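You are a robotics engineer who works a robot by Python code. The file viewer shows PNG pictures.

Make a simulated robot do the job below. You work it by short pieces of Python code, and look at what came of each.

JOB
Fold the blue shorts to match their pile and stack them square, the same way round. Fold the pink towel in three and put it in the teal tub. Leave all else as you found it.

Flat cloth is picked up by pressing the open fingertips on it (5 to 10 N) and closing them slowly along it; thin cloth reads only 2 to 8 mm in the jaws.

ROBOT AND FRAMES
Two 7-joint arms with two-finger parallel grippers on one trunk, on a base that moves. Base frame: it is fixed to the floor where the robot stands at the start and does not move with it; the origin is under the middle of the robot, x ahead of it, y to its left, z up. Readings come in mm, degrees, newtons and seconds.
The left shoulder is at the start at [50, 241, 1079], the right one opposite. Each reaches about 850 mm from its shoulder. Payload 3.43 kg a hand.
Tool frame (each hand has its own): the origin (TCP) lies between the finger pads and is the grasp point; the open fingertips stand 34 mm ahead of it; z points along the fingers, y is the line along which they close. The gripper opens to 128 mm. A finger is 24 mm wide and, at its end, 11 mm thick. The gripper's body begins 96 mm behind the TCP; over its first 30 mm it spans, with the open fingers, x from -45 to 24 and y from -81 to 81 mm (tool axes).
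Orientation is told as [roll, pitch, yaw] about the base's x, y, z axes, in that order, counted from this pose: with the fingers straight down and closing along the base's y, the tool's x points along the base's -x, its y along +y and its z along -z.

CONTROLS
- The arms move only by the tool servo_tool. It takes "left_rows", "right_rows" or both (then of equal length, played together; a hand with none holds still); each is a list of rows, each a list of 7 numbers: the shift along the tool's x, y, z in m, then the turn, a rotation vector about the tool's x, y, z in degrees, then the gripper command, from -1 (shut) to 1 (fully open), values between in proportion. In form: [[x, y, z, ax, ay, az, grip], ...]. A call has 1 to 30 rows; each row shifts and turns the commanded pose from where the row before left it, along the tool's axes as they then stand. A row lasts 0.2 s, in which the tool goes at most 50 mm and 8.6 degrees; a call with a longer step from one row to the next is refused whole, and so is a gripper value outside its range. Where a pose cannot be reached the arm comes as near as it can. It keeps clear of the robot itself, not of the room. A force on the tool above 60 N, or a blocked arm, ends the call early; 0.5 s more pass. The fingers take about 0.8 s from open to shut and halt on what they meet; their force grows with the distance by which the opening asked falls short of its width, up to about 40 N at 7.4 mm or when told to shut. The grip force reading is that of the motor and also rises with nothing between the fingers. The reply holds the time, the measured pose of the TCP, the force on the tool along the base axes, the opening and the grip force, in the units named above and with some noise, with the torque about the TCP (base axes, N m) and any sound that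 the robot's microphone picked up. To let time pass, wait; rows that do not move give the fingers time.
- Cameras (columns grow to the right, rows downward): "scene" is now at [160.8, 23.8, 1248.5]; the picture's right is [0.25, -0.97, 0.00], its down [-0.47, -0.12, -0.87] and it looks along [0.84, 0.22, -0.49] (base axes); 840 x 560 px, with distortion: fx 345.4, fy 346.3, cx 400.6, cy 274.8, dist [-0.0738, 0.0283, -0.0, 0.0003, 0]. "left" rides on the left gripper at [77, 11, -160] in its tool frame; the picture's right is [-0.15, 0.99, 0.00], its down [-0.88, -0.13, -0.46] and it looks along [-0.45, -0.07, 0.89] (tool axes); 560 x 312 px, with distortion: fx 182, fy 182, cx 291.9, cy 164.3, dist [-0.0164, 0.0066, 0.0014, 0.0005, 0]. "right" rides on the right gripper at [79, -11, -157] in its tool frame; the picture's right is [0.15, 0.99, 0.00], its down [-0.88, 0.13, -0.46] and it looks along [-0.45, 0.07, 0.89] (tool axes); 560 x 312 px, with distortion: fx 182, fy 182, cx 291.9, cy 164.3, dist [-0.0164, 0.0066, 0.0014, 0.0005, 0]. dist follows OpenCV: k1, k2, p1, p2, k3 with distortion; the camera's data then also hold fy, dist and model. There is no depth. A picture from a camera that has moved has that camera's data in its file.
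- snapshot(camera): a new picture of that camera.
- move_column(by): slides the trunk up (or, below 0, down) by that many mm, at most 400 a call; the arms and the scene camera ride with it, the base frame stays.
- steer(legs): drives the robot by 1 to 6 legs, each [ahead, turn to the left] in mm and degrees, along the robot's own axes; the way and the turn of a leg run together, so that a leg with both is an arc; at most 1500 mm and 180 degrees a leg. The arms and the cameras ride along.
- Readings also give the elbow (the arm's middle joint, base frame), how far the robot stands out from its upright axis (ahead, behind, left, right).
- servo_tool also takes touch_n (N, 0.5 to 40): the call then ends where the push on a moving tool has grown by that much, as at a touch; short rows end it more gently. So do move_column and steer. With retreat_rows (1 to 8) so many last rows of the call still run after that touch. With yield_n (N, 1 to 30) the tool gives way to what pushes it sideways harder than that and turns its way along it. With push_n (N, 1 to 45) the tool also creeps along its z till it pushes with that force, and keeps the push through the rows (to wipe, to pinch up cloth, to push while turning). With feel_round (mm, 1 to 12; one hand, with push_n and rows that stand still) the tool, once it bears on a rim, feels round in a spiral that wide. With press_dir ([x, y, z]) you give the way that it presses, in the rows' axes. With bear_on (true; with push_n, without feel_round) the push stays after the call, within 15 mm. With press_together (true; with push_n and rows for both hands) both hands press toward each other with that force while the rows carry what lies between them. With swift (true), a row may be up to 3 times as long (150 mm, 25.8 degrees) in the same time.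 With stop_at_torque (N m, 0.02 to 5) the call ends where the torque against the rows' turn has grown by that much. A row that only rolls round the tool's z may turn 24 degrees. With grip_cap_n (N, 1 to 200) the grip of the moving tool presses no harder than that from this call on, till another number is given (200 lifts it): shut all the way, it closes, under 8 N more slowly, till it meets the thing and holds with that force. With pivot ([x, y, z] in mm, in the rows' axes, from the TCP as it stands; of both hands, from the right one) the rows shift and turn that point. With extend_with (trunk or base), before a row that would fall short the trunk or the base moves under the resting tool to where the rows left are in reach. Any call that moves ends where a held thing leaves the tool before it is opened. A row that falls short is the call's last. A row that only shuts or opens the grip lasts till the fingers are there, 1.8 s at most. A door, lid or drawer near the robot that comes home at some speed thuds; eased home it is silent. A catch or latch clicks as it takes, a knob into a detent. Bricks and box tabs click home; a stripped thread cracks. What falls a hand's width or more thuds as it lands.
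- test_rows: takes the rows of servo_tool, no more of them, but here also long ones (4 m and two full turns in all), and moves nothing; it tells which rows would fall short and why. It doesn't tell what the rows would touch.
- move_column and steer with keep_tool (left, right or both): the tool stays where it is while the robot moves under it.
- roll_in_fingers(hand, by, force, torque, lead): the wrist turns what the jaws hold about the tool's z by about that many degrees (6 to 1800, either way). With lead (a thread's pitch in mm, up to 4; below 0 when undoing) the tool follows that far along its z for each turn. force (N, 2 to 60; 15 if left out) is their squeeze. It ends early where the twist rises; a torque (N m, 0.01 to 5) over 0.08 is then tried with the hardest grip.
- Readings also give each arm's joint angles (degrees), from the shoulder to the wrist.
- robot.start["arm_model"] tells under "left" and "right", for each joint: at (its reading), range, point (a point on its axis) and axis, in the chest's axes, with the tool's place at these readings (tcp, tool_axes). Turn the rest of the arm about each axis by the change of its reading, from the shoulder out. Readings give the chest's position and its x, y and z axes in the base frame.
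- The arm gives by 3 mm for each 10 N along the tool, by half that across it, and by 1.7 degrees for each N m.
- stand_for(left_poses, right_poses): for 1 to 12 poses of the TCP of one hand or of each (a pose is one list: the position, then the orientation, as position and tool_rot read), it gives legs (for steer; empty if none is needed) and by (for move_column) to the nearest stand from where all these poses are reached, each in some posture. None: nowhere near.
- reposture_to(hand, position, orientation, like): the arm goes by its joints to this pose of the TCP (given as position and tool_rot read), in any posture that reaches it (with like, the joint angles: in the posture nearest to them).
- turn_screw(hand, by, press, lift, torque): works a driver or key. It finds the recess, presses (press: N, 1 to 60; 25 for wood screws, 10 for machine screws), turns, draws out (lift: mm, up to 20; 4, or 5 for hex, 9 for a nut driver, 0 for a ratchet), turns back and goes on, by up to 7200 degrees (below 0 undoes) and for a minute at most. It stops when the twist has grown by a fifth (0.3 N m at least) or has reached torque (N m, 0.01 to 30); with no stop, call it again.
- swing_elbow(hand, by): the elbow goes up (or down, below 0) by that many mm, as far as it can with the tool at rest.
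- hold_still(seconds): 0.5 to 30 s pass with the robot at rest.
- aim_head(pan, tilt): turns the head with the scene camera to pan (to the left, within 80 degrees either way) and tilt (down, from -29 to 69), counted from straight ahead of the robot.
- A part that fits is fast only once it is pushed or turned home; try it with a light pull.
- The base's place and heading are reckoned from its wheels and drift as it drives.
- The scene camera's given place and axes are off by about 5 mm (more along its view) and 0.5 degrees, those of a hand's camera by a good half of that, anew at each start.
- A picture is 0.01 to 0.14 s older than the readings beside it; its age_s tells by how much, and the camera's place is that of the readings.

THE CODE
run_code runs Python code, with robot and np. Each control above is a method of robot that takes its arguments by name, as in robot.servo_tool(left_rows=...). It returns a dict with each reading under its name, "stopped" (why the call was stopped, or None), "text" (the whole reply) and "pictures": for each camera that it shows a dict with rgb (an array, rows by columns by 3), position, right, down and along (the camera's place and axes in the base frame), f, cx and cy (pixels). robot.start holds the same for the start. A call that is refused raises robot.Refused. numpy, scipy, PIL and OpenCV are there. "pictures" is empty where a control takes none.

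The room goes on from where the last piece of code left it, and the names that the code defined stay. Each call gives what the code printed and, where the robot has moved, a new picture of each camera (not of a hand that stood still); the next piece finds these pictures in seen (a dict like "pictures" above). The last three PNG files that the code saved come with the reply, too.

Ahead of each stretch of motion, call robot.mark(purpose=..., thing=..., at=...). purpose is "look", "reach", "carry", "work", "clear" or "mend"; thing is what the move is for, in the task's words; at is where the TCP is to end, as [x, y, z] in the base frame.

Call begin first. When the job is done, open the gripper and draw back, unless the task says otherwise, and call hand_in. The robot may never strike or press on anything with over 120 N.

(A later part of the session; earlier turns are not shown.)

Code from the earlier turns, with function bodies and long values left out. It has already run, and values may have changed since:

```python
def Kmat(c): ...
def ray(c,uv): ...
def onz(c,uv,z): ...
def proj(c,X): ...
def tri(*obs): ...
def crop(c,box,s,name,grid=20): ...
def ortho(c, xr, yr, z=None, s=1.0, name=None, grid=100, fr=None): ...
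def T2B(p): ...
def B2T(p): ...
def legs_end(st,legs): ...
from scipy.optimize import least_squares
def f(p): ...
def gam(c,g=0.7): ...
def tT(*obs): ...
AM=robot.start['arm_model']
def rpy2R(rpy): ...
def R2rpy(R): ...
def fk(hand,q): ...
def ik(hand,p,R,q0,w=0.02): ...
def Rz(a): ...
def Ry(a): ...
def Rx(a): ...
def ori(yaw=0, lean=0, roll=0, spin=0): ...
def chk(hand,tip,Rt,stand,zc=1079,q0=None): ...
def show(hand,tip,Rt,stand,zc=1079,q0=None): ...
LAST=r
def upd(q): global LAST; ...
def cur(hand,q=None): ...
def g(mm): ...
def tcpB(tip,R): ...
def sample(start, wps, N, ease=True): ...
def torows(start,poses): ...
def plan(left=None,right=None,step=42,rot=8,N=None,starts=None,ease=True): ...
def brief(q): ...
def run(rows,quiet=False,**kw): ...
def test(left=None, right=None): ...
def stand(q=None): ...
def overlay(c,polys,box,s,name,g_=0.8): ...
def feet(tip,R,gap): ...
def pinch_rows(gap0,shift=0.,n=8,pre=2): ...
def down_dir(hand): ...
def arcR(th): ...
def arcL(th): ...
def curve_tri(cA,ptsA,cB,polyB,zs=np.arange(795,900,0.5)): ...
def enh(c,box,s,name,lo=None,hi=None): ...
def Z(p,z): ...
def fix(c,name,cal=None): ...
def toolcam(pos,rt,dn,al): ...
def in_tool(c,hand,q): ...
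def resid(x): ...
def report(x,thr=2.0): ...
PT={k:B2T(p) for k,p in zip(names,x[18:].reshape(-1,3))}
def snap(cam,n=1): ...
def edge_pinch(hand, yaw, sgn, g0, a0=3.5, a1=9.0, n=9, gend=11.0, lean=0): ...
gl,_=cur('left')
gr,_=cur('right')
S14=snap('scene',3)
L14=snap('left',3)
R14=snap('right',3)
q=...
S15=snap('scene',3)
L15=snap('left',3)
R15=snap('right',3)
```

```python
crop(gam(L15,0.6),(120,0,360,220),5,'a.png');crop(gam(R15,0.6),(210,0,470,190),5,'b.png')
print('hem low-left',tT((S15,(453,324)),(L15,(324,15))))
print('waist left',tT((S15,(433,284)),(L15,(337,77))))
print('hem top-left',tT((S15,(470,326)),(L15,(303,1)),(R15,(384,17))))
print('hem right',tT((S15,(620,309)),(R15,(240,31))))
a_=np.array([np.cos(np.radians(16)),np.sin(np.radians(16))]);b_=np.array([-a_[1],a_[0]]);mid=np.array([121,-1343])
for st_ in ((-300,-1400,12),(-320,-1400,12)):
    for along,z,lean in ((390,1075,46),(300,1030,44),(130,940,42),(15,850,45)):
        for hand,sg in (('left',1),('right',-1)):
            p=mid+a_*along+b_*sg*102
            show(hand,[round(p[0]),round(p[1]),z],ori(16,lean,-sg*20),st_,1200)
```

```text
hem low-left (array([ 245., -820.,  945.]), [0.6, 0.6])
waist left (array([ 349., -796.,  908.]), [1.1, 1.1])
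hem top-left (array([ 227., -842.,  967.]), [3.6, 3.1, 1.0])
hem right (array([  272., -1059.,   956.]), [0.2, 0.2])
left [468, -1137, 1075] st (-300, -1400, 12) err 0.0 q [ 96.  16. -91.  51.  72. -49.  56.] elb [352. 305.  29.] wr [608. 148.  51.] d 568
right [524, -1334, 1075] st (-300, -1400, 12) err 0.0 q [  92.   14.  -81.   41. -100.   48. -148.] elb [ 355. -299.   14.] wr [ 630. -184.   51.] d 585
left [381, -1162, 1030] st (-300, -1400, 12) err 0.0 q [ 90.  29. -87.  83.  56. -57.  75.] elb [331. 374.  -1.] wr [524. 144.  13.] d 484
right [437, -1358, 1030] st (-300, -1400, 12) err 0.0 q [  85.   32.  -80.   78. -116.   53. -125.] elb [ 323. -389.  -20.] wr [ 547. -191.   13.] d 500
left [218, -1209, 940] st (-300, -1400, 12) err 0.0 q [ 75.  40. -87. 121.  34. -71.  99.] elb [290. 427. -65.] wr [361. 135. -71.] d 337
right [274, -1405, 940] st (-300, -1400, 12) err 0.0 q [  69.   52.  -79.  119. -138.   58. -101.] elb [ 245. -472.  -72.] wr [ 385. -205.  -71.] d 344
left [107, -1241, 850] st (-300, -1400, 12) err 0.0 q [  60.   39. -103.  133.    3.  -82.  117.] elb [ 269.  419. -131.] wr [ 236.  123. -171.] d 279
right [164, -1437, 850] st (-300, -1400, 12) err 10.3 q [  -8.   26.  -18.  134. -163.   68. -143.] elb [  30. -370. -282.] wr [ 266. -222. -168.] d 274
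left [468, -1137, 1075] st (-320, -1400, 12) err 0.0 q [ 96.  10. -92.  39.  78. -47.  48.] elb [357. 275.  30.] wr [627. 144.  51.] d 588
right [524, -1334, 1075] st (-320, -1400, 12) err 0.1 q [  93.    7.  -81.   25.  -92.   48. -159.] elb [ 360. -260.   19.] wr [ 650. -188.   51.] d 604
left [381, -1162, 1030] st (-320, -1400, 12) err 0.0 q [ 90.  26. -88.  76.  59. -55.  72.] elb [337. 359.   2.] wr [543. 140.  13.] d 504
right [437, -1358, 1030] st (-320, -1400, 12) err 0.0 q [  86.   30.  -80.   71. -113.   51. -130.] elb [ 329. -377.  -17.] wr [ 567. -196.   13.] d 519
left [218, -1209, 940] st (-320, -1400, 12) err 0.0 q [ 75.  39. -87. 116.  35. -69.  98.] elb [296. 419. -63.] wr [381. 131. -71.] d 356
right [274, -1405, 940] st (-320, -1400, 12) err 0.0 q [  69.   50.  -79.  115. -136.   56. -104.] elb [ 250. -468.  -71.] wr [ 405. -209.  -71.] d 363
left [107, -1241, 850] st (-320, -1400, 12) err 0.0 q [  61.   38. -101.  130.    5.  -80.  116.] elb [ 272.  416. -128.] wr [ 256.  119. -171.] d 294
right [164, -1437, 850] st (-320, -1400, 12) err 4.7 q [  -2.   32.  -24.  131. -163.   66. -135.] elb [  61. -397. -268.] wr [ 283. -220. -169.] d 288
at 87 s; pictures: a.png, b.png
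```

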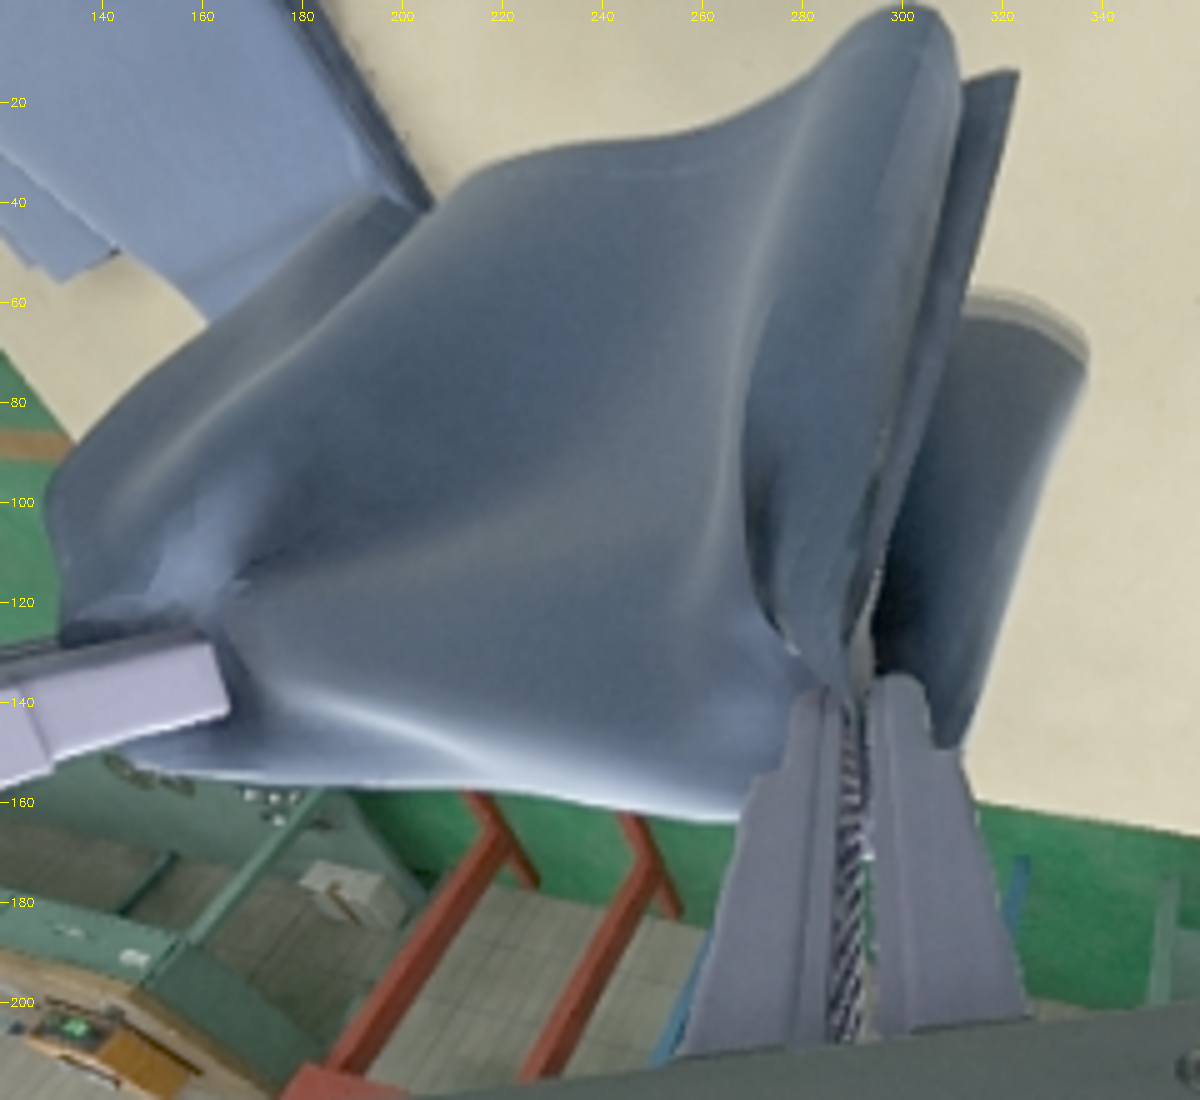

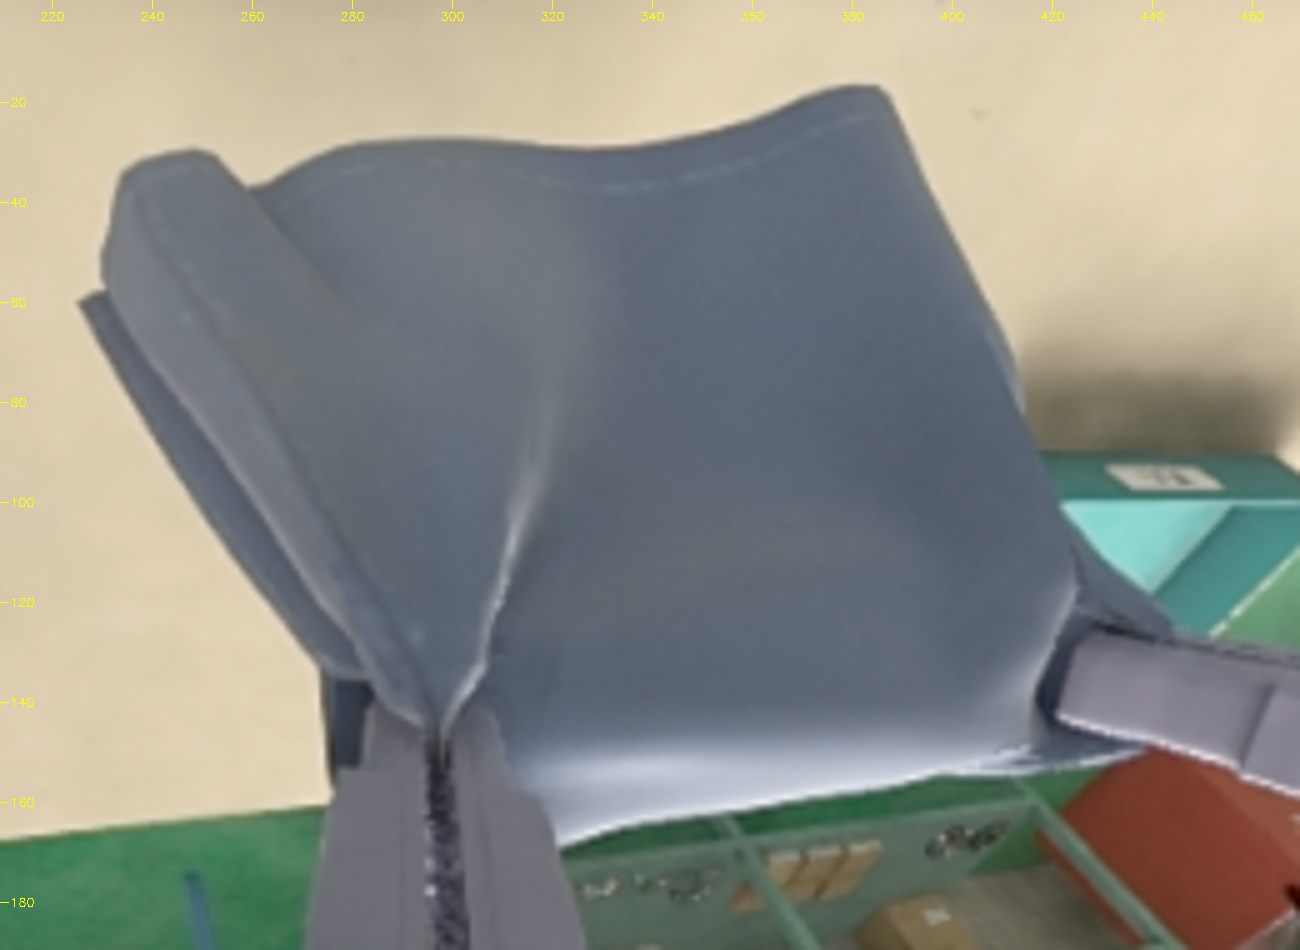

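```python
def ptp(along,lat,z): p=mid+a_*along+b_*lat;return [round(float(p[0]),1),round(float(p[1]),1),z]
for D,lat,h in ((470,30,12),(490,30,12),(490,0,16)):
    c=mid-a_*D+b_*lat;st_=(round(c[0]),round(c[1]),h)
    for hand,sg in (('left',1),('right',-1)):
        q0=np.array(LAST[hand+'_joint angles'])
        for along,z,lean in ((330,1060,40),(320,1000,40),(170,975,42),(90,905,45),(25,850,48)):
            q0=show(hand,ptp(along,sg*102,z),ori(16,lean,-sg*20),st_,1200,q0)
```

```text
left [410.1, -1154.0, 1060] st (-339, -1444, 12) err 0.0 q [ 93.  19. -85.  50.  78. -54.  45.] elb [349. 322.  19.] wr [615. 186.  54.] d 570
left [400.5, -1156.7, 1000] st (-339, -1444, 12) err 0.0 q [ 88.  22. -87.  56.  73. -49.  51.] elb [345. 337.  -8.] wr [605. 186.  -6.] d 558
left [256.3, -1198.1, 975] st (-339, -1444, 12) err 0.0 q [ 82.  41. -86. 104.  47. -60.  85.] elb [294. 431. -34.] wr [448. 173. -36.] d 406
left [179.4, -1220.1, 905] st (-339, -1444, 12) err 0.0 q [ 69.  45. -90. 120.  24. -65. 101.] elb [267. 448. -82.] wr [ 359.  163. -116.] d 339
left [116.9, -1238.1, 850] st (-339, -1444, 12) err 0.0 q [ 57.  45. -95. 127.   3. -71. 111.] elb [ 244.  447. -127.] wr [ 284.  154. -180.] d 308
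right [466.3, -1350.1, 1060] st (-339, -1444, 12) err 0.0 q [  94.    8.  -86.   32.  -90.   52. -153.] elb [ 359. -263.   24.] wr [ 639. -158.   54.] d 597
right [456.7, -1352.8, 1000] st (-339, -1444, 12) err 0.0 q [  89.   12.  -89.   41.  -94.   46. -146.] elb [ 357. -287.   -4.] wr [ 629. -159.   -6.] d 585
right [312.5, -1394.2, 975] st (-339, -1444, 12) err 0.0 q [  83.   38.  -87.   98. -127.   54. -106.] elb [ 304. -417.  -32.] wr [ 472. -168.  -36.] d 430
right [235.6, -1416.2, 905] st (-339, -1444, 12) err 0.0 q [  69.   45.  -88.  116. -151.   56.  -89.] elb [ 268. -447.  -82.] wr [ 382. -171. -116.] d 358
right [173.1, -1434.2, 850] st (-339, -1444, 12) err 22.0 q [  26.   42.  -52.  123. -163.   62. -111.] elb [ 165. -438. -211.] wr [ 324. -186. -166.] d 325
left [410.1, -1154.0, 1060] st (-358, -1449, 12) err 0.0 q [ 93.  13. -83.  38.  80. -53.  38.] elb [356. 294.  19.] wr [635. 187.  54.] d 590
left [400.5, -1156.7, 1000] st (-358, -1449, 12) err 0.0 q [ 88.  17. -86.  46.  76. -48.  44.] elb [352. 313. -10.] wr [625. 187.  -6.] d 577
left [256.3, -1198.1, 975] st (-358, -1449, 12) err 0.0 q [ 81.  39. -84.  99.  48. -59.  81.] elb [299. 422. -39.] wr [468. 174. -36.] d 425
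left [179.4, -1220.1, 905] st (-358, -1449, 12) err 0.0 q [ 68.  44. -87. 116.  26. -63.  98.] elb [270. 443. -87.] wr [ 378.  164. -116.] d 356
left [116.9, -1238.1, 850] st (-358, -1449, 12) err 0.0 q [ 57.  45. -92. 124.   5. -69. 108.] elb [ 245.  446. -130.] wr [ 304.  155. -180.] d 323
right [466.3, -1350.1, 1060] st (-358, -1449, 12) err 4.6 q [  95.   -4.  -84.    8.  -83.   52. -168.] elb [ 357. -200.   27.] wr [ 653. -158.   53.] d 611
right [456.7, -1352.8, 1000] st (-358, -1449, 12) err 0.0 q [  89.    4.  -87.   25.  -87.   46. -158.] elb [ 361. -244.   -5.] wr [ 649. -158.   -6.] d 605
right [312.5, -1394.2, 975] st (-358, -1449, 12) err 0.0 q [  81.   36.  -85.   93. -125.   53. -110.] elb [ 310. -407.  -37.] wr [ 492. -167.  -36.] d 450
right [235.6, -1416.2, 905] st (-358, -1449, 12) err 0.0 q [  68.   43.  -86.  111. -149.   55.  -93.] elb [ 272. -440.  -87.] wr [ 402. -170. -116.] d 377
right [173.1, -1434.2, 850] st (-358, -1449, 12) err 16.8 q [  33.   43.  -59.  120. -163.   60. -106.] elb [ 189. -440. -194.] wr [ 339. -181. -169.] d 340
left [410.1, -1154.0, 1060] st (-350, -1478, 16) err 0.1 q [ 93.   6. -80.  27.  84. -53.  27.] elb [360. 256.  19.] wr [646. 173.  54.] d 603
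left [400.5, -1156.7, 1000] st (-350, -1478, 16) err 0.0 q [ 87.  12. -83.  37.  80. -48.  34.] elb [357. 284. -13.] wr [636. 173.  -6.] d 590
left [256.3, -1198.1, 975] st (-350, -1478, 16) err 0.0 q [ 79.  38. -81.  96.  50. -58.  74.] elb [303. 414. -48.] wr [479. 171. -36.] d 437
left [179.4, -1220.1, 905] st (-350, -1478, 16) err 0.0 q [ 66.  44. -83. 114.  28. -60.  91.] elb [267. 441. -96.] wr [ 389.  167. -116.] d 366
left [116.9, -1238.1, 850] st (-350, -1478, 16) err 0.0 q [ 53.  46. -87. 122.   6. -63. 102.] elb [ 234.  450. -137.] wr [ 314.  164. -180.] d 329
right [466.3, -1350.1, 1060] st (-350, -1478, 16) err 0.1 q [  94.    7.  -87.   27.  -90.   52. -153.] elb [ 359. -257.   25.] wr [ 646. -173.   54.] d 603
right [456.7, -1352.8, 1000] st (-350, -1478, 16) err 0.0 q [  89.   12.  -90.   38.  -94.   46. -145.] elb [ 358. -285.   -3.] wr [ 636. -173.   -6.] d 590
right [312.5, -1394.2, 975] st (-350, -1478, 16) err 0.0 q [  83.   38.  -87.   96. -128.   55. -103.] elb [ 305. -416.  -29.] wr [ 479. -171.  -36.] d 437
right [235.6, -1416.2, 905] st (-350, -1478, 16) err 0.0 q [  70.   44.  -89.  114. -152.   58.  -86.] elb [ 273. -442.  -79.] wr [ 389. -167. -116.] d 366
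right [173.1, -1434.2, 850] st (-350, -1478, 16) err 25.0 q [  73.   45. -103.  122. -163.   61.  -71.] elb [ 272. -445.  -75.] wr [ 332. -162. -158.] d 333
at 87 s; pictures: none, as the robot has not moved
```

```python
def margin(hand,q):
    rg=np.array(AM[hand]['range']);return np.minimum(q-rg[:,0],rg[:,1]-q).min()
for zc in (1120,1200):
  for D,lat,h in ((455,40,10),(475,40,10),(475,80,5),(475,20,18)):
    for le,ro in ((38,20),(45,20),(42,12)):
        c=mid-a_*D+b_*lat;st_=(round(c[0]),round(c[1]),h);o=[]
        for hand,sg in (('left',1),('right',-1)):
            q0=np.array(LAST[hand+'_joint angles']);E=0;M=99;dm=0
            for along,z,lean in ((320,1050,42),(310,1000,42),(170,975,42),(90,905,le),(25,850,le)):
                q0,e,pts=chk(hand,ptp(along,sg*102,z),ori(16,lean,-sg*ro),st_,zc,q0);E=max(E,e);M=min(M,margin(hand,q0));dm=max(dm,np.linalg.norm(pts[5]-pts[1]))
            o.append('%s err %.0f marg %.0f d %.0f q5 %.0f'%(hand,E,M,dm,q0[4]))
        print(zc,st_,le,ro,o)
```

```text
1120 (-327, -1430, 10) 38 20 ['left err 0 marg 8 d 542 q5 34', 'right err 0 marg 15 d 583 q5 -139']
1120 (-327, -1430, 10) 45 20 ['left err 0 marg 6 d 542 q5 21', 'right err 0 marg 11 d 583 q5 -153']
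1120 (-327, -1430, 10) 42 12 ['left err 0 marg 9 d 550 q5 32', 'right err 0 marg 13 d 586 q5 -146']
1120 (-347, -1435, 10) 38 20 ['left err 0 marg 12 d 562 q5 36', 'right err 0 marg 16 d 603 q5 -137']
1120 (-347, -1435, 10) 45 20 ['left err 0 marg 10 d 562 q5 23', 'right err 0 marg 13 d 603 q5 -151']
1120 (-347, -1435, 10) 42 12 ['left err 0 marg 13 d 570 q5 33', 'right err 0 marg 15 d 606 q5 -144']
1120 (-358, -1397, 5) 38 20 ['left err 0 marg 11 d 550 q5 35', 'right err 10 marg 1 d 611 q5 -131']
1120 (-358, -1397, 5) 45 20 ['left err 0 marg 9 d 550 q5 23', 'right err 10 marg 1 d 611 q5 -146']
1120 (-358, -1397, 5) 42 12 ['left err 0 marg 13 d 559 q5 34', 'right err 11 marg 2 d 611 q5 -141']
1120 (-341, -1455, 18) 38 20 ['left err 0 marg 18 d 592 q5 39', 'right err 0 marg 13 d 571 q5 -141']
1120 (-341, -1455, 18) 45 20 ['left err 0 marg 15 d 592 q5 25', 'right err 0 marg 9 d 571 q5 -155']
1120 (-341, -1455, 18) 42 12 ['left err 0 marg 18 d 598 q5 34', 'right err 0 marg 11 d 575 q5 -147']
1200 (-327, -1430, 10) 38 20 ['left err 0 marg 15 d 531 q5 19', 'right err 0 marg 11 d 572 q5 -153']
1200 (-327, -1430, 10) 45 20 ['left err 0 marg 14 d 531 q5 6', 'right err 7 marg 1 d 572 q5 -163']
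1200 (-327, -1430, 10) 42 12 ['left err 0 marg 16 d 537 q5 17', 'right err 0 marg 4 d 575 q5 -160']
1200 (-347, -1435, 10) 38 20 ['left err 0 marg 19 d 551 q5 22', 'right err 0 marg 14 d 592 q5 -150']
1200 (-347, -1435, 10) 45 20 ['left err 0 marg 17 d 551 q5 8', 'right err 2 marg 1 d 592 q5 -163']
1200 (-347, -1435, 10) 42 12 ['left err 0 marg 19 d 557 q5 19', 'right err 0 marg 6 d 595 q5 -158']
1200 (-358, -1397, 5) 38 20 ['left err 0 marg 18 d 539 q5 20', 'right err 2 marg 1 d 611 q5 -143']
1200 (-358, -1397, 5) 45 20 ['left err 0 marg 17 d 539 q5 8', 'right err 2 marg 1 d 611 q5 -159']
1200 (-358, -1397, 5) 42 12 ['left err 0 marg 19 d 547 q5 20', 'right err 2 marg 1 d 611 q5 -154']
1200 (-341, -1455, 18) 38 20 ['left err 0 marg 24 d 581 q5 25', 'right err 0 marg 8 d 559 q5 -156']
1200 (-341, -1455, 18) 45 20 ['left err 0 marg 22 d 581 q5 12', 'right err 15 marg 1 d 559 q5 -163']
1200 (-341, -1455, 18) 42 12 ['left err 0 marg 24 d 587 q5 21', 'right err 0 marg 3 d 563 q5 -161']
at 87 s; pictures: none, as the robot has not moved
```

```python
def drive_plan(goal,L1,L3,guess):
    s0=stand()
    def f(p):
        x,y,h=legs_end(s0,[[L1,p[0]],[p[1],0],[L3,p[2]]]);return [x-goal[0],y-goal[1],(h-goal[2])*5]
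    s=least_squares(f,guess).x;legs=[[L1,round(float(s[0]),1)],[round(float(s[1]),1),0],[L3,round(float(s[2]),1)]]
    for i in range(1,4):print(legs[i-1],np.round(legs_end(s0,legs[:i])))
    return legs
legs=drive_plan((-340,-1440,12),-240,140,[-90,650,100])
robot.mark(purpose="carry",thing="blue shorts",at=tcpB([150,-1400,1128],ori(12,22,-20)))
q=upd(robot.steer(legs=legs));brief(q)
```

```text
[-240, -102.1] [-311. -613.  -99.]
[753.7, 0] [ -427. -1358.   -99.]
[140, 110.8] [ -340. -1440.    12.]
t 99.9 stopped None stand (-315.2, -1444.1, 16.3) zc 1200
 left tip [  180.8 -1380.   1130. ] z-axis [ 0.45 -0.2  -0.87] y-axis [-0.26  0.9  -0.34] F [-1.6, -1.4, -3.6] gap 3.9 gF 27.7 q [106, 14, -78, 94, 87, -82, 87]
 right tip [  237.  -1575.6  1130. ] z-axis [ 0.27  0.41 -0.87] y-axis [-0.26  0.9   0.35] F [-0.7, 0.0, -0.9] gap 3.8 gF 40.2 q [105, 70, -77, 107, -76, 85, -135]
 * cut short: leg 1, 3
at 100 s; pictures: scene, right, left
```

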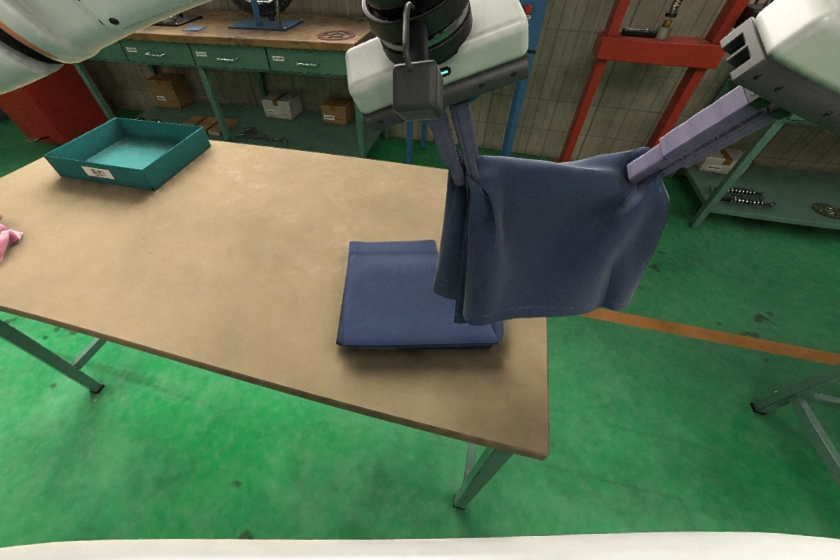

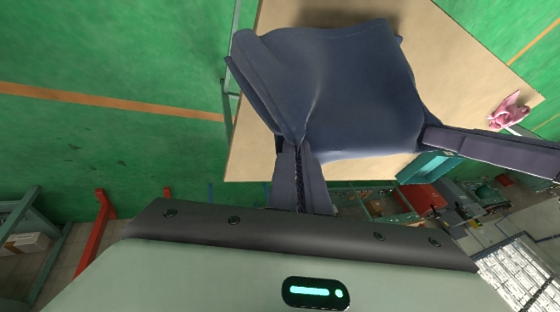

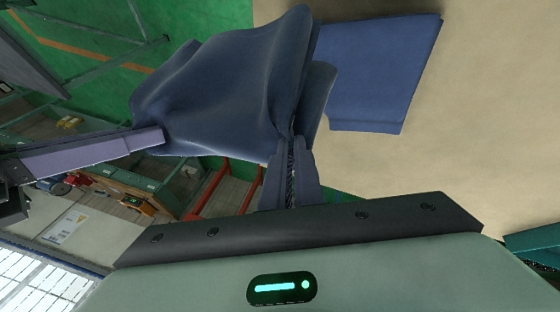

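```python
S16=snap('scene',4);L16=snap('left',3);R16=snap('right',3)
pile=[PT[k] for k in('topNL','topFL','topFR','topNR')]
overlay(S16,[pile,[PT['lowNL']],[PT['lowFL']],[[0,-1560,800]],[PT['tubNR']]],(300,210,580,480),5,'a.png',0.6)
overlay(L16,[pile,[PT['lowNL']],[PT['lowFL']]],(290,0,470,150),7,'b.png',0.6)
print(B2T(onz(S16,(548,455),800)),B2T(onz(S16,(0,303),800)),B2T(onz(S16,(153,190),800)),B2T(onz(R16,(223,181),800)))
```

```text
[   11.81021723 -1575.25400392   800.        ] [  -5.47934624 -476.13465352  800.        ] [ 420.99978504 -487.26944668  800.        ] [  741.12055892 -1564.29202178   800.        ]
at 102 s; pictures: a.png, b.png
```

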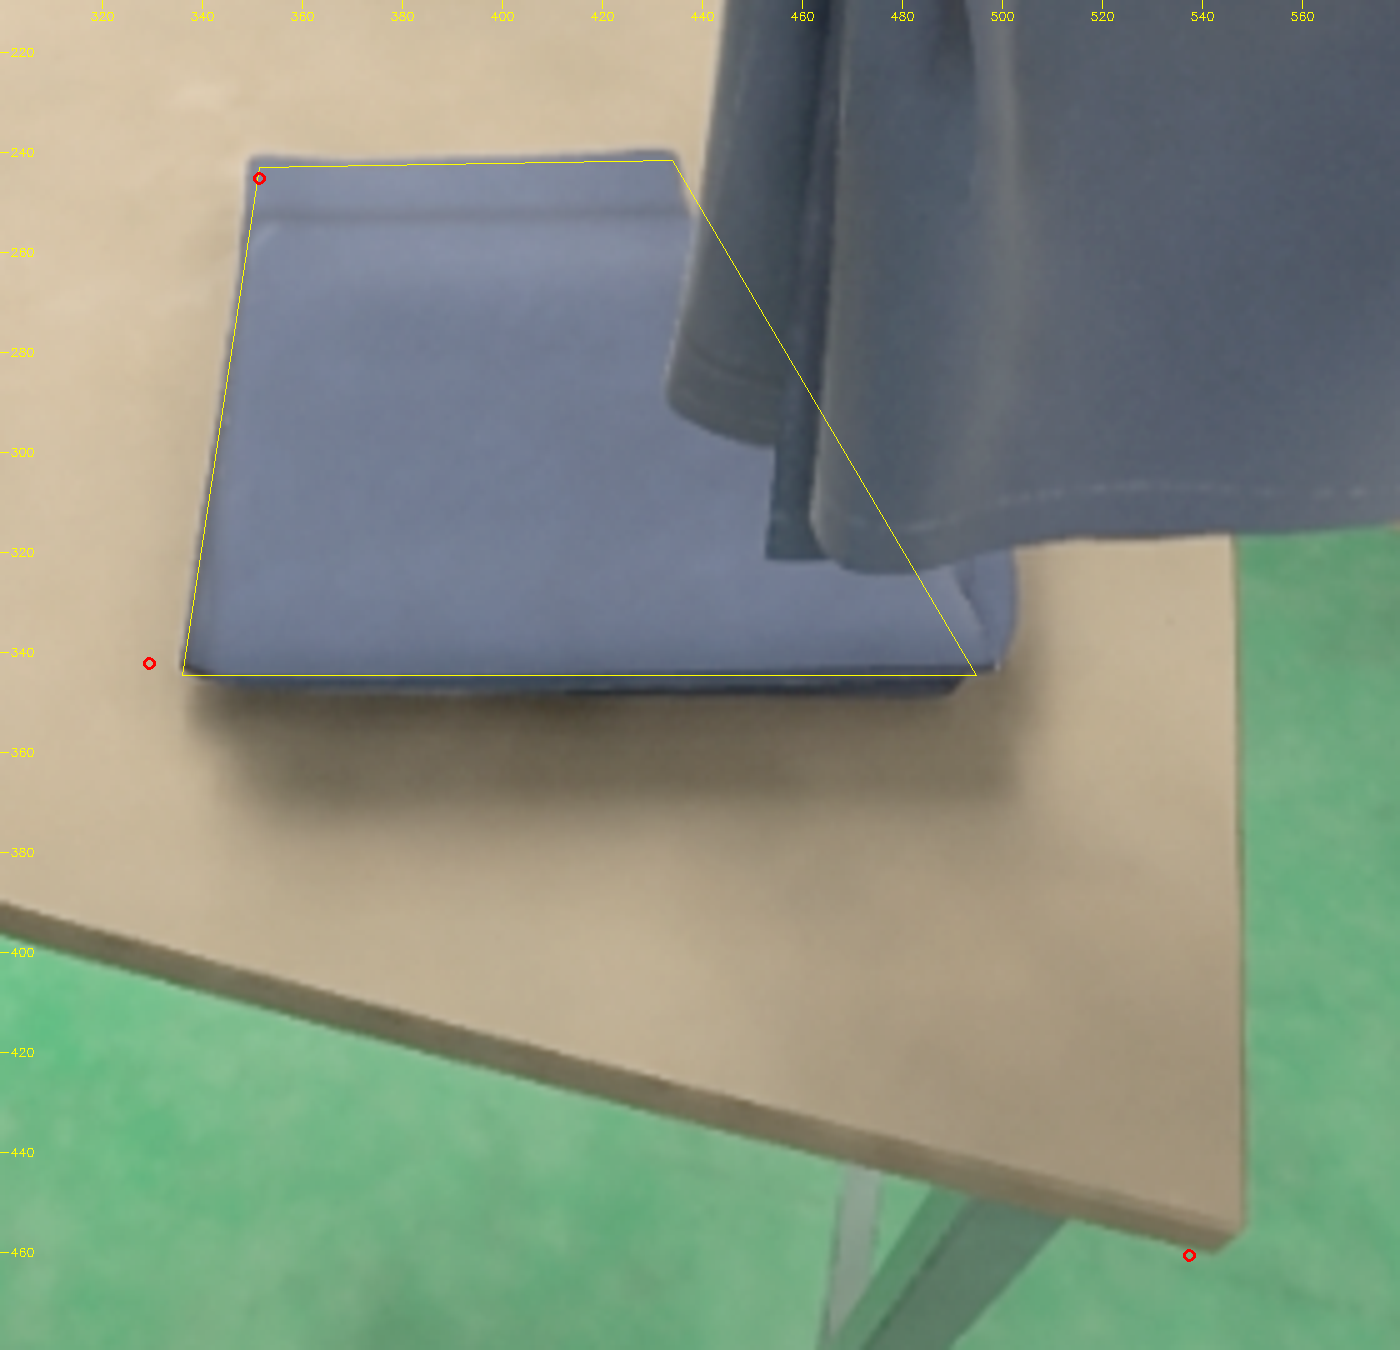

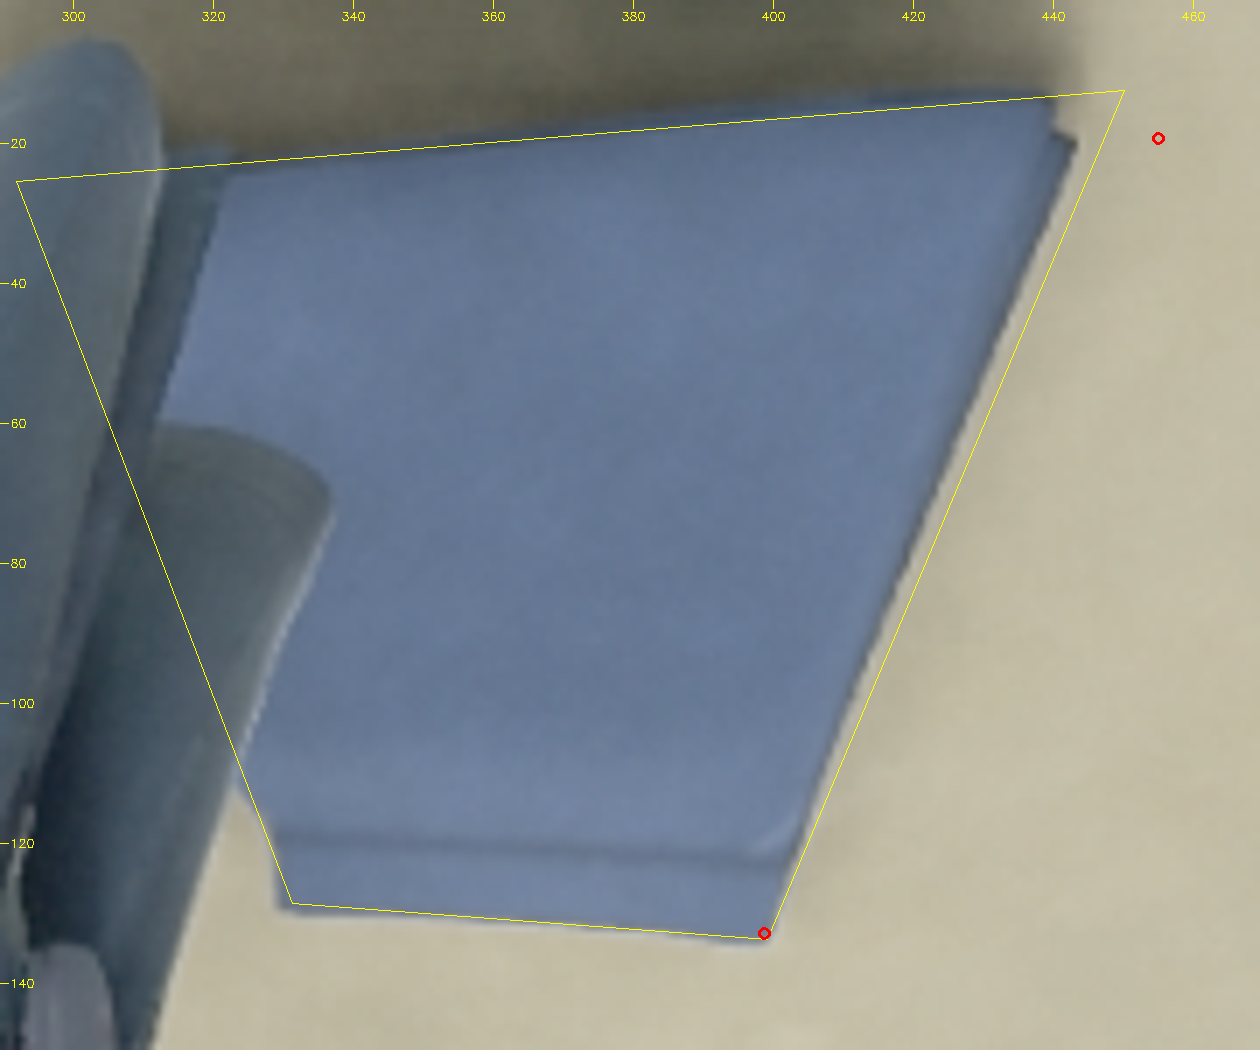

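```python
NL=tT((S16,(337,344)),(L16,(440.5,12.5)));FL=tT((S16,(350,241)),(L16,(399,134)));FR=tT((S16,(435,240)),(L16,(329,129.5)))
print(NL,FL,FR);NR=B2T(onz(S16,(499,343),NL[0][2]));print(NR)
NL,FL,FR=NL[0],FL[0],FR[0]
print('angles',np.degrees(np.arctan2(*(FL-NL)[[1,0]])),np.degrees(np.arctan2(*(NL-NR)[[1,0]]))-90,np.degrees(np.arctan2(*(FL-FR)[[1,0]]))-90,np.linalg.norm((FL-NL)[:2]),np.linalg.norm((NR-NL)[:2]))
PA=16.5;a_=np.array([np.cos(np.radians(PA)),np.sin(np.radians(PA))]);b_=np.array([-a_[1],a_[0]])
def PP(along,right,z): p=NL[:2]+a_*along-b_*right;return np.array([p[0],p[1],z])
def toP(p): d=np.array(p)[:2]-NL[:2];return np.array([d@a_,-d@b_,p[2]]).round(1)
print(toP(cur('left')[0]),toP(cur('right')[0]))
RL_,RR_g=36,239
path=[(300,1085,36),(312,1030,40),(300,990,40),(170,975,40),(90,905,40),(22,848,40)]
test([(PP(a,RL_,z),ori(PA,l,-20)) for a,z,l in path],[(PP(a,RR_g,z),ori(PA,l,20)) for a,z,l in path])
```

```text
(array([   87., -1220.,   834.]), [5.7, 5.7]) (array([  334., -1142.,   833.]), [1.9, 1.9]) (array([  390., -1322.,   832.]), [1.9, 1.9])
[  162.83536695 -1480.55498867   834.        ]
angles 17.52556837372287 16.2278067577695 17.281498371816653 259.02316498722655 271.36673525098337
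[  44.5  180.1 1130. ] [  42.8  383.5 1130. ]
every row is in reach
at 102 s; pictures: scene
```

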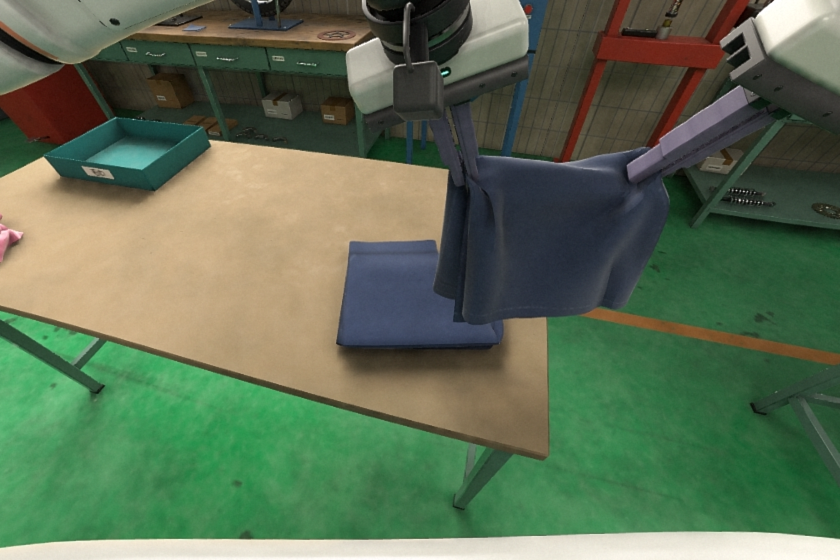

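```python
PA=17.;a_=np.array([np.cos(np.radians(PA)),np.sin(np.radians(PA))]);b_=np.array([-a_[1],a_[0]])
RL_,RR_g=33,236
def both(path,ro=20,**kw):
    n=len(path);pts=[toP(cur('left')[0])[[0,2]]]+[np.array(p[:2],float) for p in path]
    d=np.cumsum([np.linalg.norm(pts[i+1]-pts[i])+1e-3 for i in range(n)]);d/=d[-1]
    return plan(left=[(s,PP(a,RL_,z),ori(PA,l,-ro),0) for s,(a,z,l) in zip(d,path)],right=[(s,PP(a,RR_g,z),ori(PA,l,ro),0) for s,(a,z,l) in zip(d,path)],**kw)
robot.mark(purpose="carry",thing="blue shorts",at=tcpB(PP(305,RL_,1062),ori(PA,38,-20)))
q=run(both([(305,1062,38)],step=26))
S17=snap('scene',3);L17=snap('left',3);R17=snap('right',3)
crop(gam(S17,0.6),(300,110,560,370),4,'c.png');crop(gam(L17,0.6),(120,0,400,220),4,'a.png');crop(gam(R17,0.6),(190,0,470,200),4,'b.png')
```

```text
t 106.0 stopped None stand (-315.2, -1444.1, 16.3) zc 1201
 left tip [  388.7 -1161.9  1062.7] z-axis [ 0.67 -0.08 -0.74] y-axis [-0.27  0.9  -0.34] F [-1.2, -0.8, -4.5] gap 3.9 gF 27.5 q [93, 19, -83, 60, 75, -58, 51]
 right tip [  448. -1356.  1061.] z-axis [ 0.51  0.44 -0.74] y-axis [-0.28  0.9   0.34] F [-0.6, 1.1, -0.9] gap 3.8 gF 39.9 q [94, 26, -84, 62, -100, 57, -136]
 * left joints allow a turn about the tool's z of: [220.0, -120.0]
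 * right joints allow a turn about the tool's z of: [310.0, -30.0]
at 107 s; pictures: scene, right, left, c.png, a.png, b.png
```

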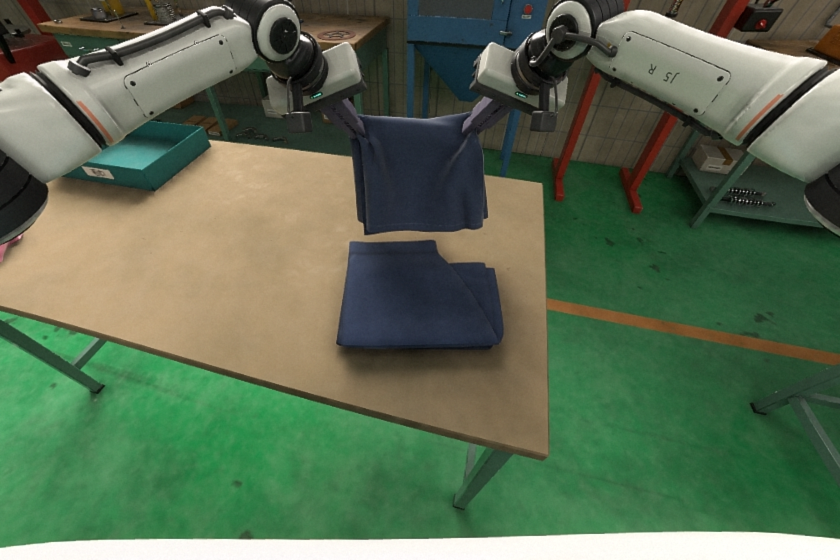

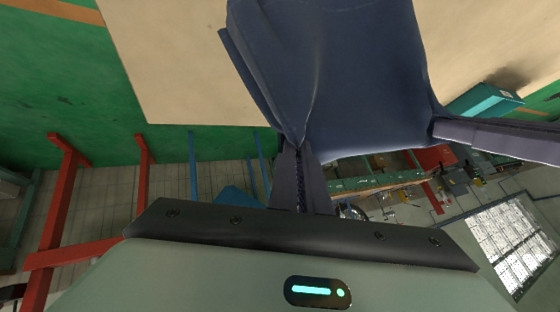

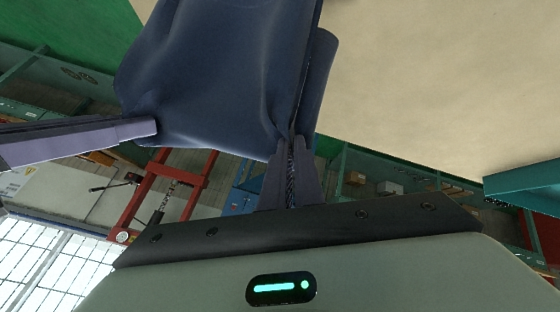

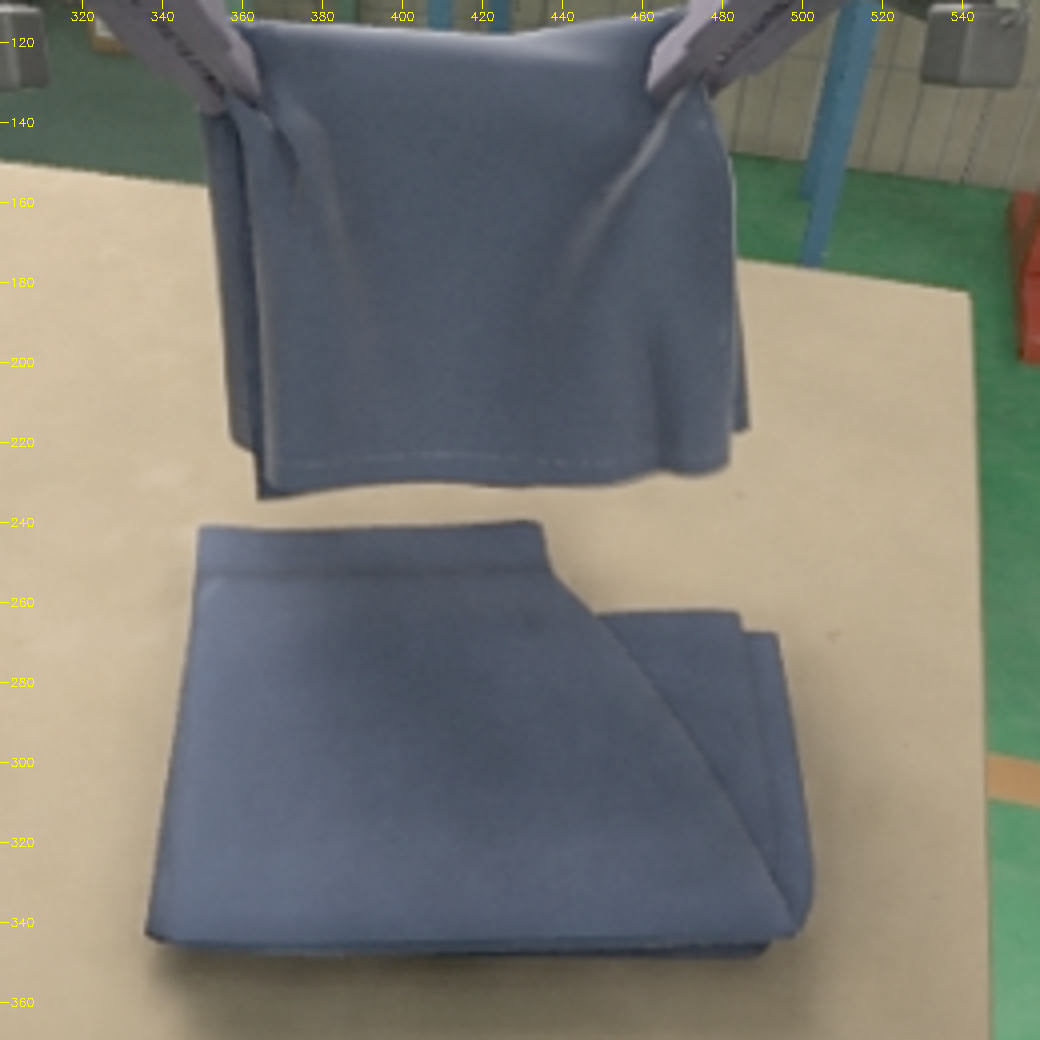

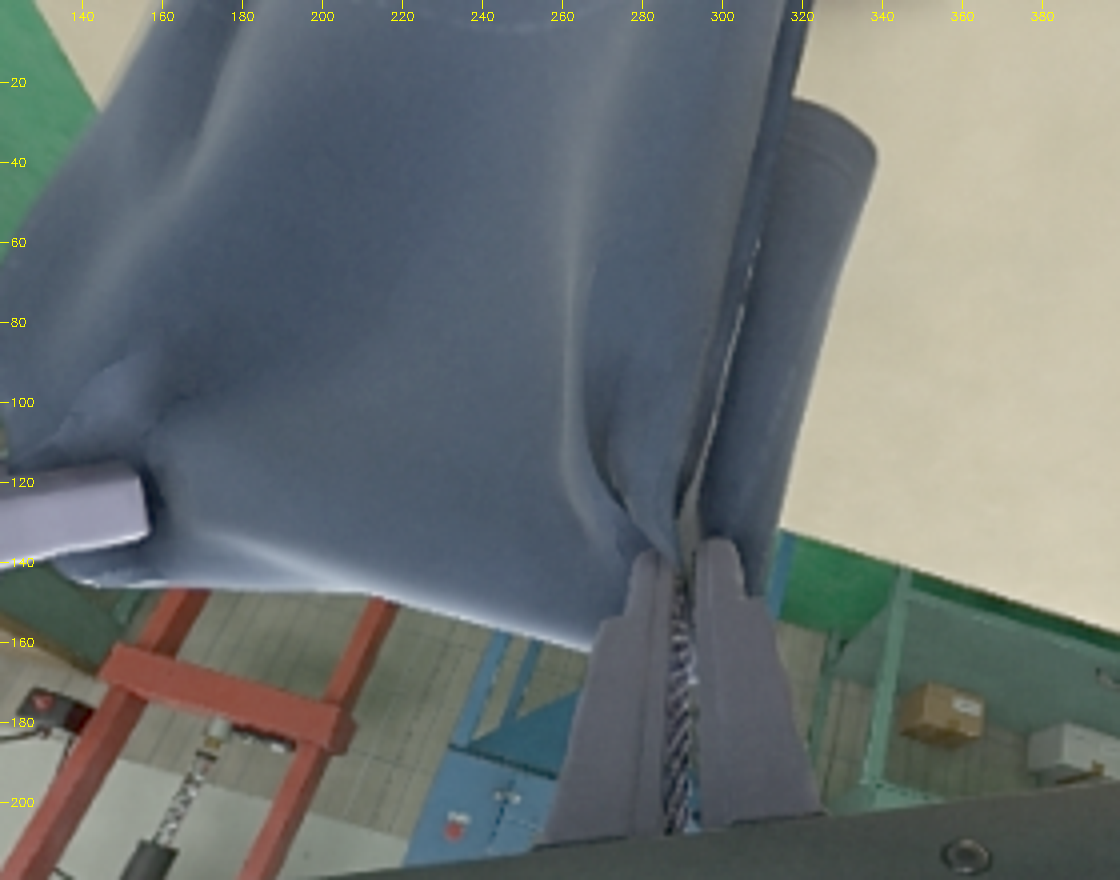

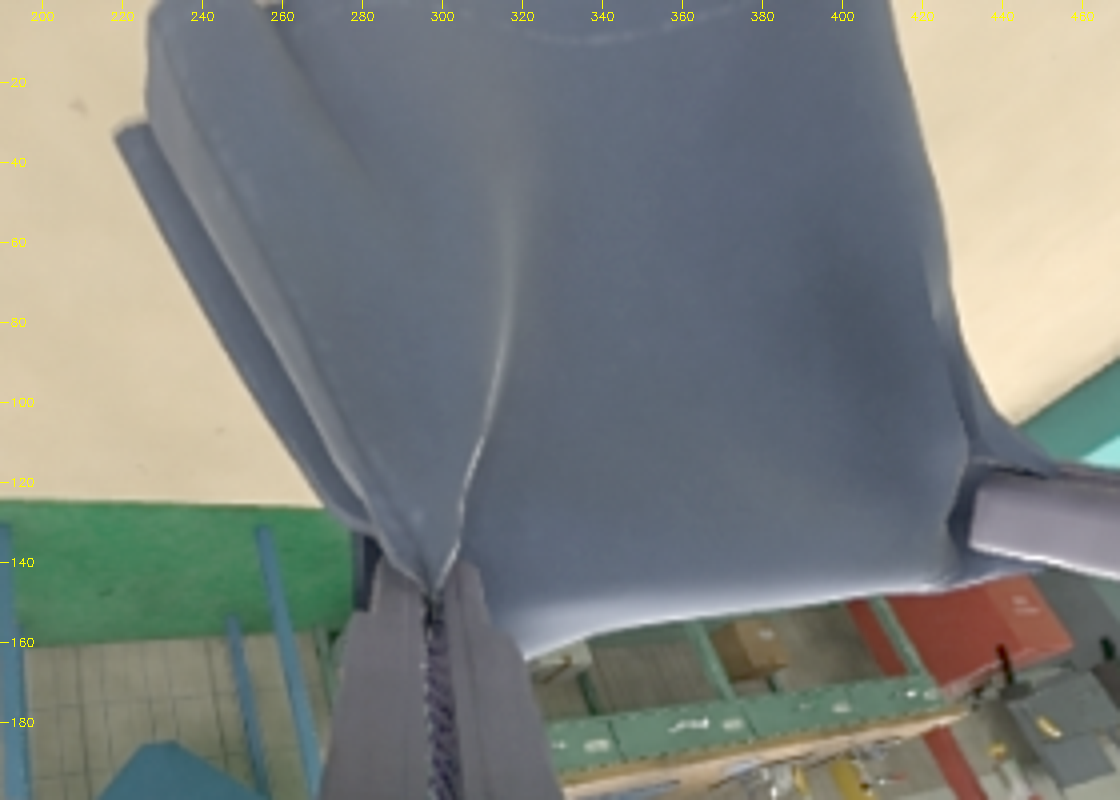

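```python
def tP(*obs): X,e=tri(*obs);return toP(B2T(X)),e
print('waist left',tP((S17,(358,220)),(L17,(338,38))))
print('inner leg right corner',tP((S17,(486.5,217)),(R17,(218,33))))
print('outer leg right',tP((S17,(479,227)),(R17,(230,0))))
for uv in ((364,234),(370,232),(425,231),(470,228)):
    print(uv,[toP(B2T(onz(S17,uv,z))).tolist() for z in (870,880,890)])
print('hem stitch',curve_tri(S17,[(400,224),(425,225)],R17,[(315,6),(340,10),(365,7),(380,1)],np.arange(850,950,.5)))
for nm,uv,z in(('hem top piece',(484,262.5),815),('hem low piece',(494,267.5),805)):print(nm,toP(B2T(onz(S17,uv,z))))
```

```text
waist left (array([315.9,  12.6, 847.9]), [1.2, 1.2])
inner leg right corner (array([289.7, 297.7, 871. ]), [0.1, 0.1])
outer leg right (array([250.9, 274.2, 875.2]), [0.8, 0.8])
(364, 234) [[241.3, 31.1, 870.0], [229.9, 32.5, 880.0], [218.5, 34.0, 890.0]]
(370, 232) [[247.3, 43.4, 870.0], [235.7, 44.6, 880.0], [224.2, 45.8, 890.0]]
(425, 231) [[247.3, 159.2, 870.0], [235.8, 158.0, 880.0], [224.3, 156.8, 890.0]]
(470, 228) [[254.8, 255.7, 870.0], [243.1, 252.5, 880.0], [231.5, 249.2, 890.0]]
(400, 224) [  364. -1247.   882.] 0.1
(425, 225) [  378. -1298.   879.] 0.2
hem stitch [array([  364.07715574, -1246.99349909,   882.        ]), array([  378.48483395, -1297.57285769,   879.        ])]
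hem top piece [205.3 286.2 815. ]
hem low piece [199.4 308.8 805. ]
at 107 s; pictures: none, as the robot has not moved
```

```python
robot.mark(purpose="carry",thing="blue shorts",at=tcpB(PP(22,RL_,850),ori(PA,40,-20)))
q=run(both([(303,1030,40),(290,1012,40),(230,1006,40),(160,992,40)],step=16))
S18=snap('scene',3);L18=snap('left',3);R18=snap('right',3)
crop(gam(S18,0.6),(300,130,560,370),4,'c.png');crop(gam(L18,0.6),(120,0,400,220),4,'a.png');crop(gam(R18,0.6),(190,0,470,200),4,'b.png')
```

```text
t 110.8 stopped None stand (-315.2, -1444.1, 16.3) zc 1200
 left tip [  249.8 -1205.6   991.3] z-axis [ 0.69 -0.06 -0.72] y-axis [-0.28  0.9  -0.34] F [-1.3, -0.1, -5.7] gap 3.9 gF 27.9 q [88, 38, -90, 107, 52, -62, 87]
 right tip [  309.3 -1398.8   991.9] z-axis [ 0.54  0.44 -0.72] y-axis [-0.27  0.9   0.34] F [-0.2, -0.3, -0.1] gap 3.8 gF 39.8 q [88, 47, -91, 109, -123, 56, -102]
 * left joints allow a turn about the tool's z of: [300.0, -150.0]
 * right joints allow a turn about the tool's z of: [320.0, -100.0]
at 111 s; pictures: scene, right, left, c.png, a.png, b.png
```

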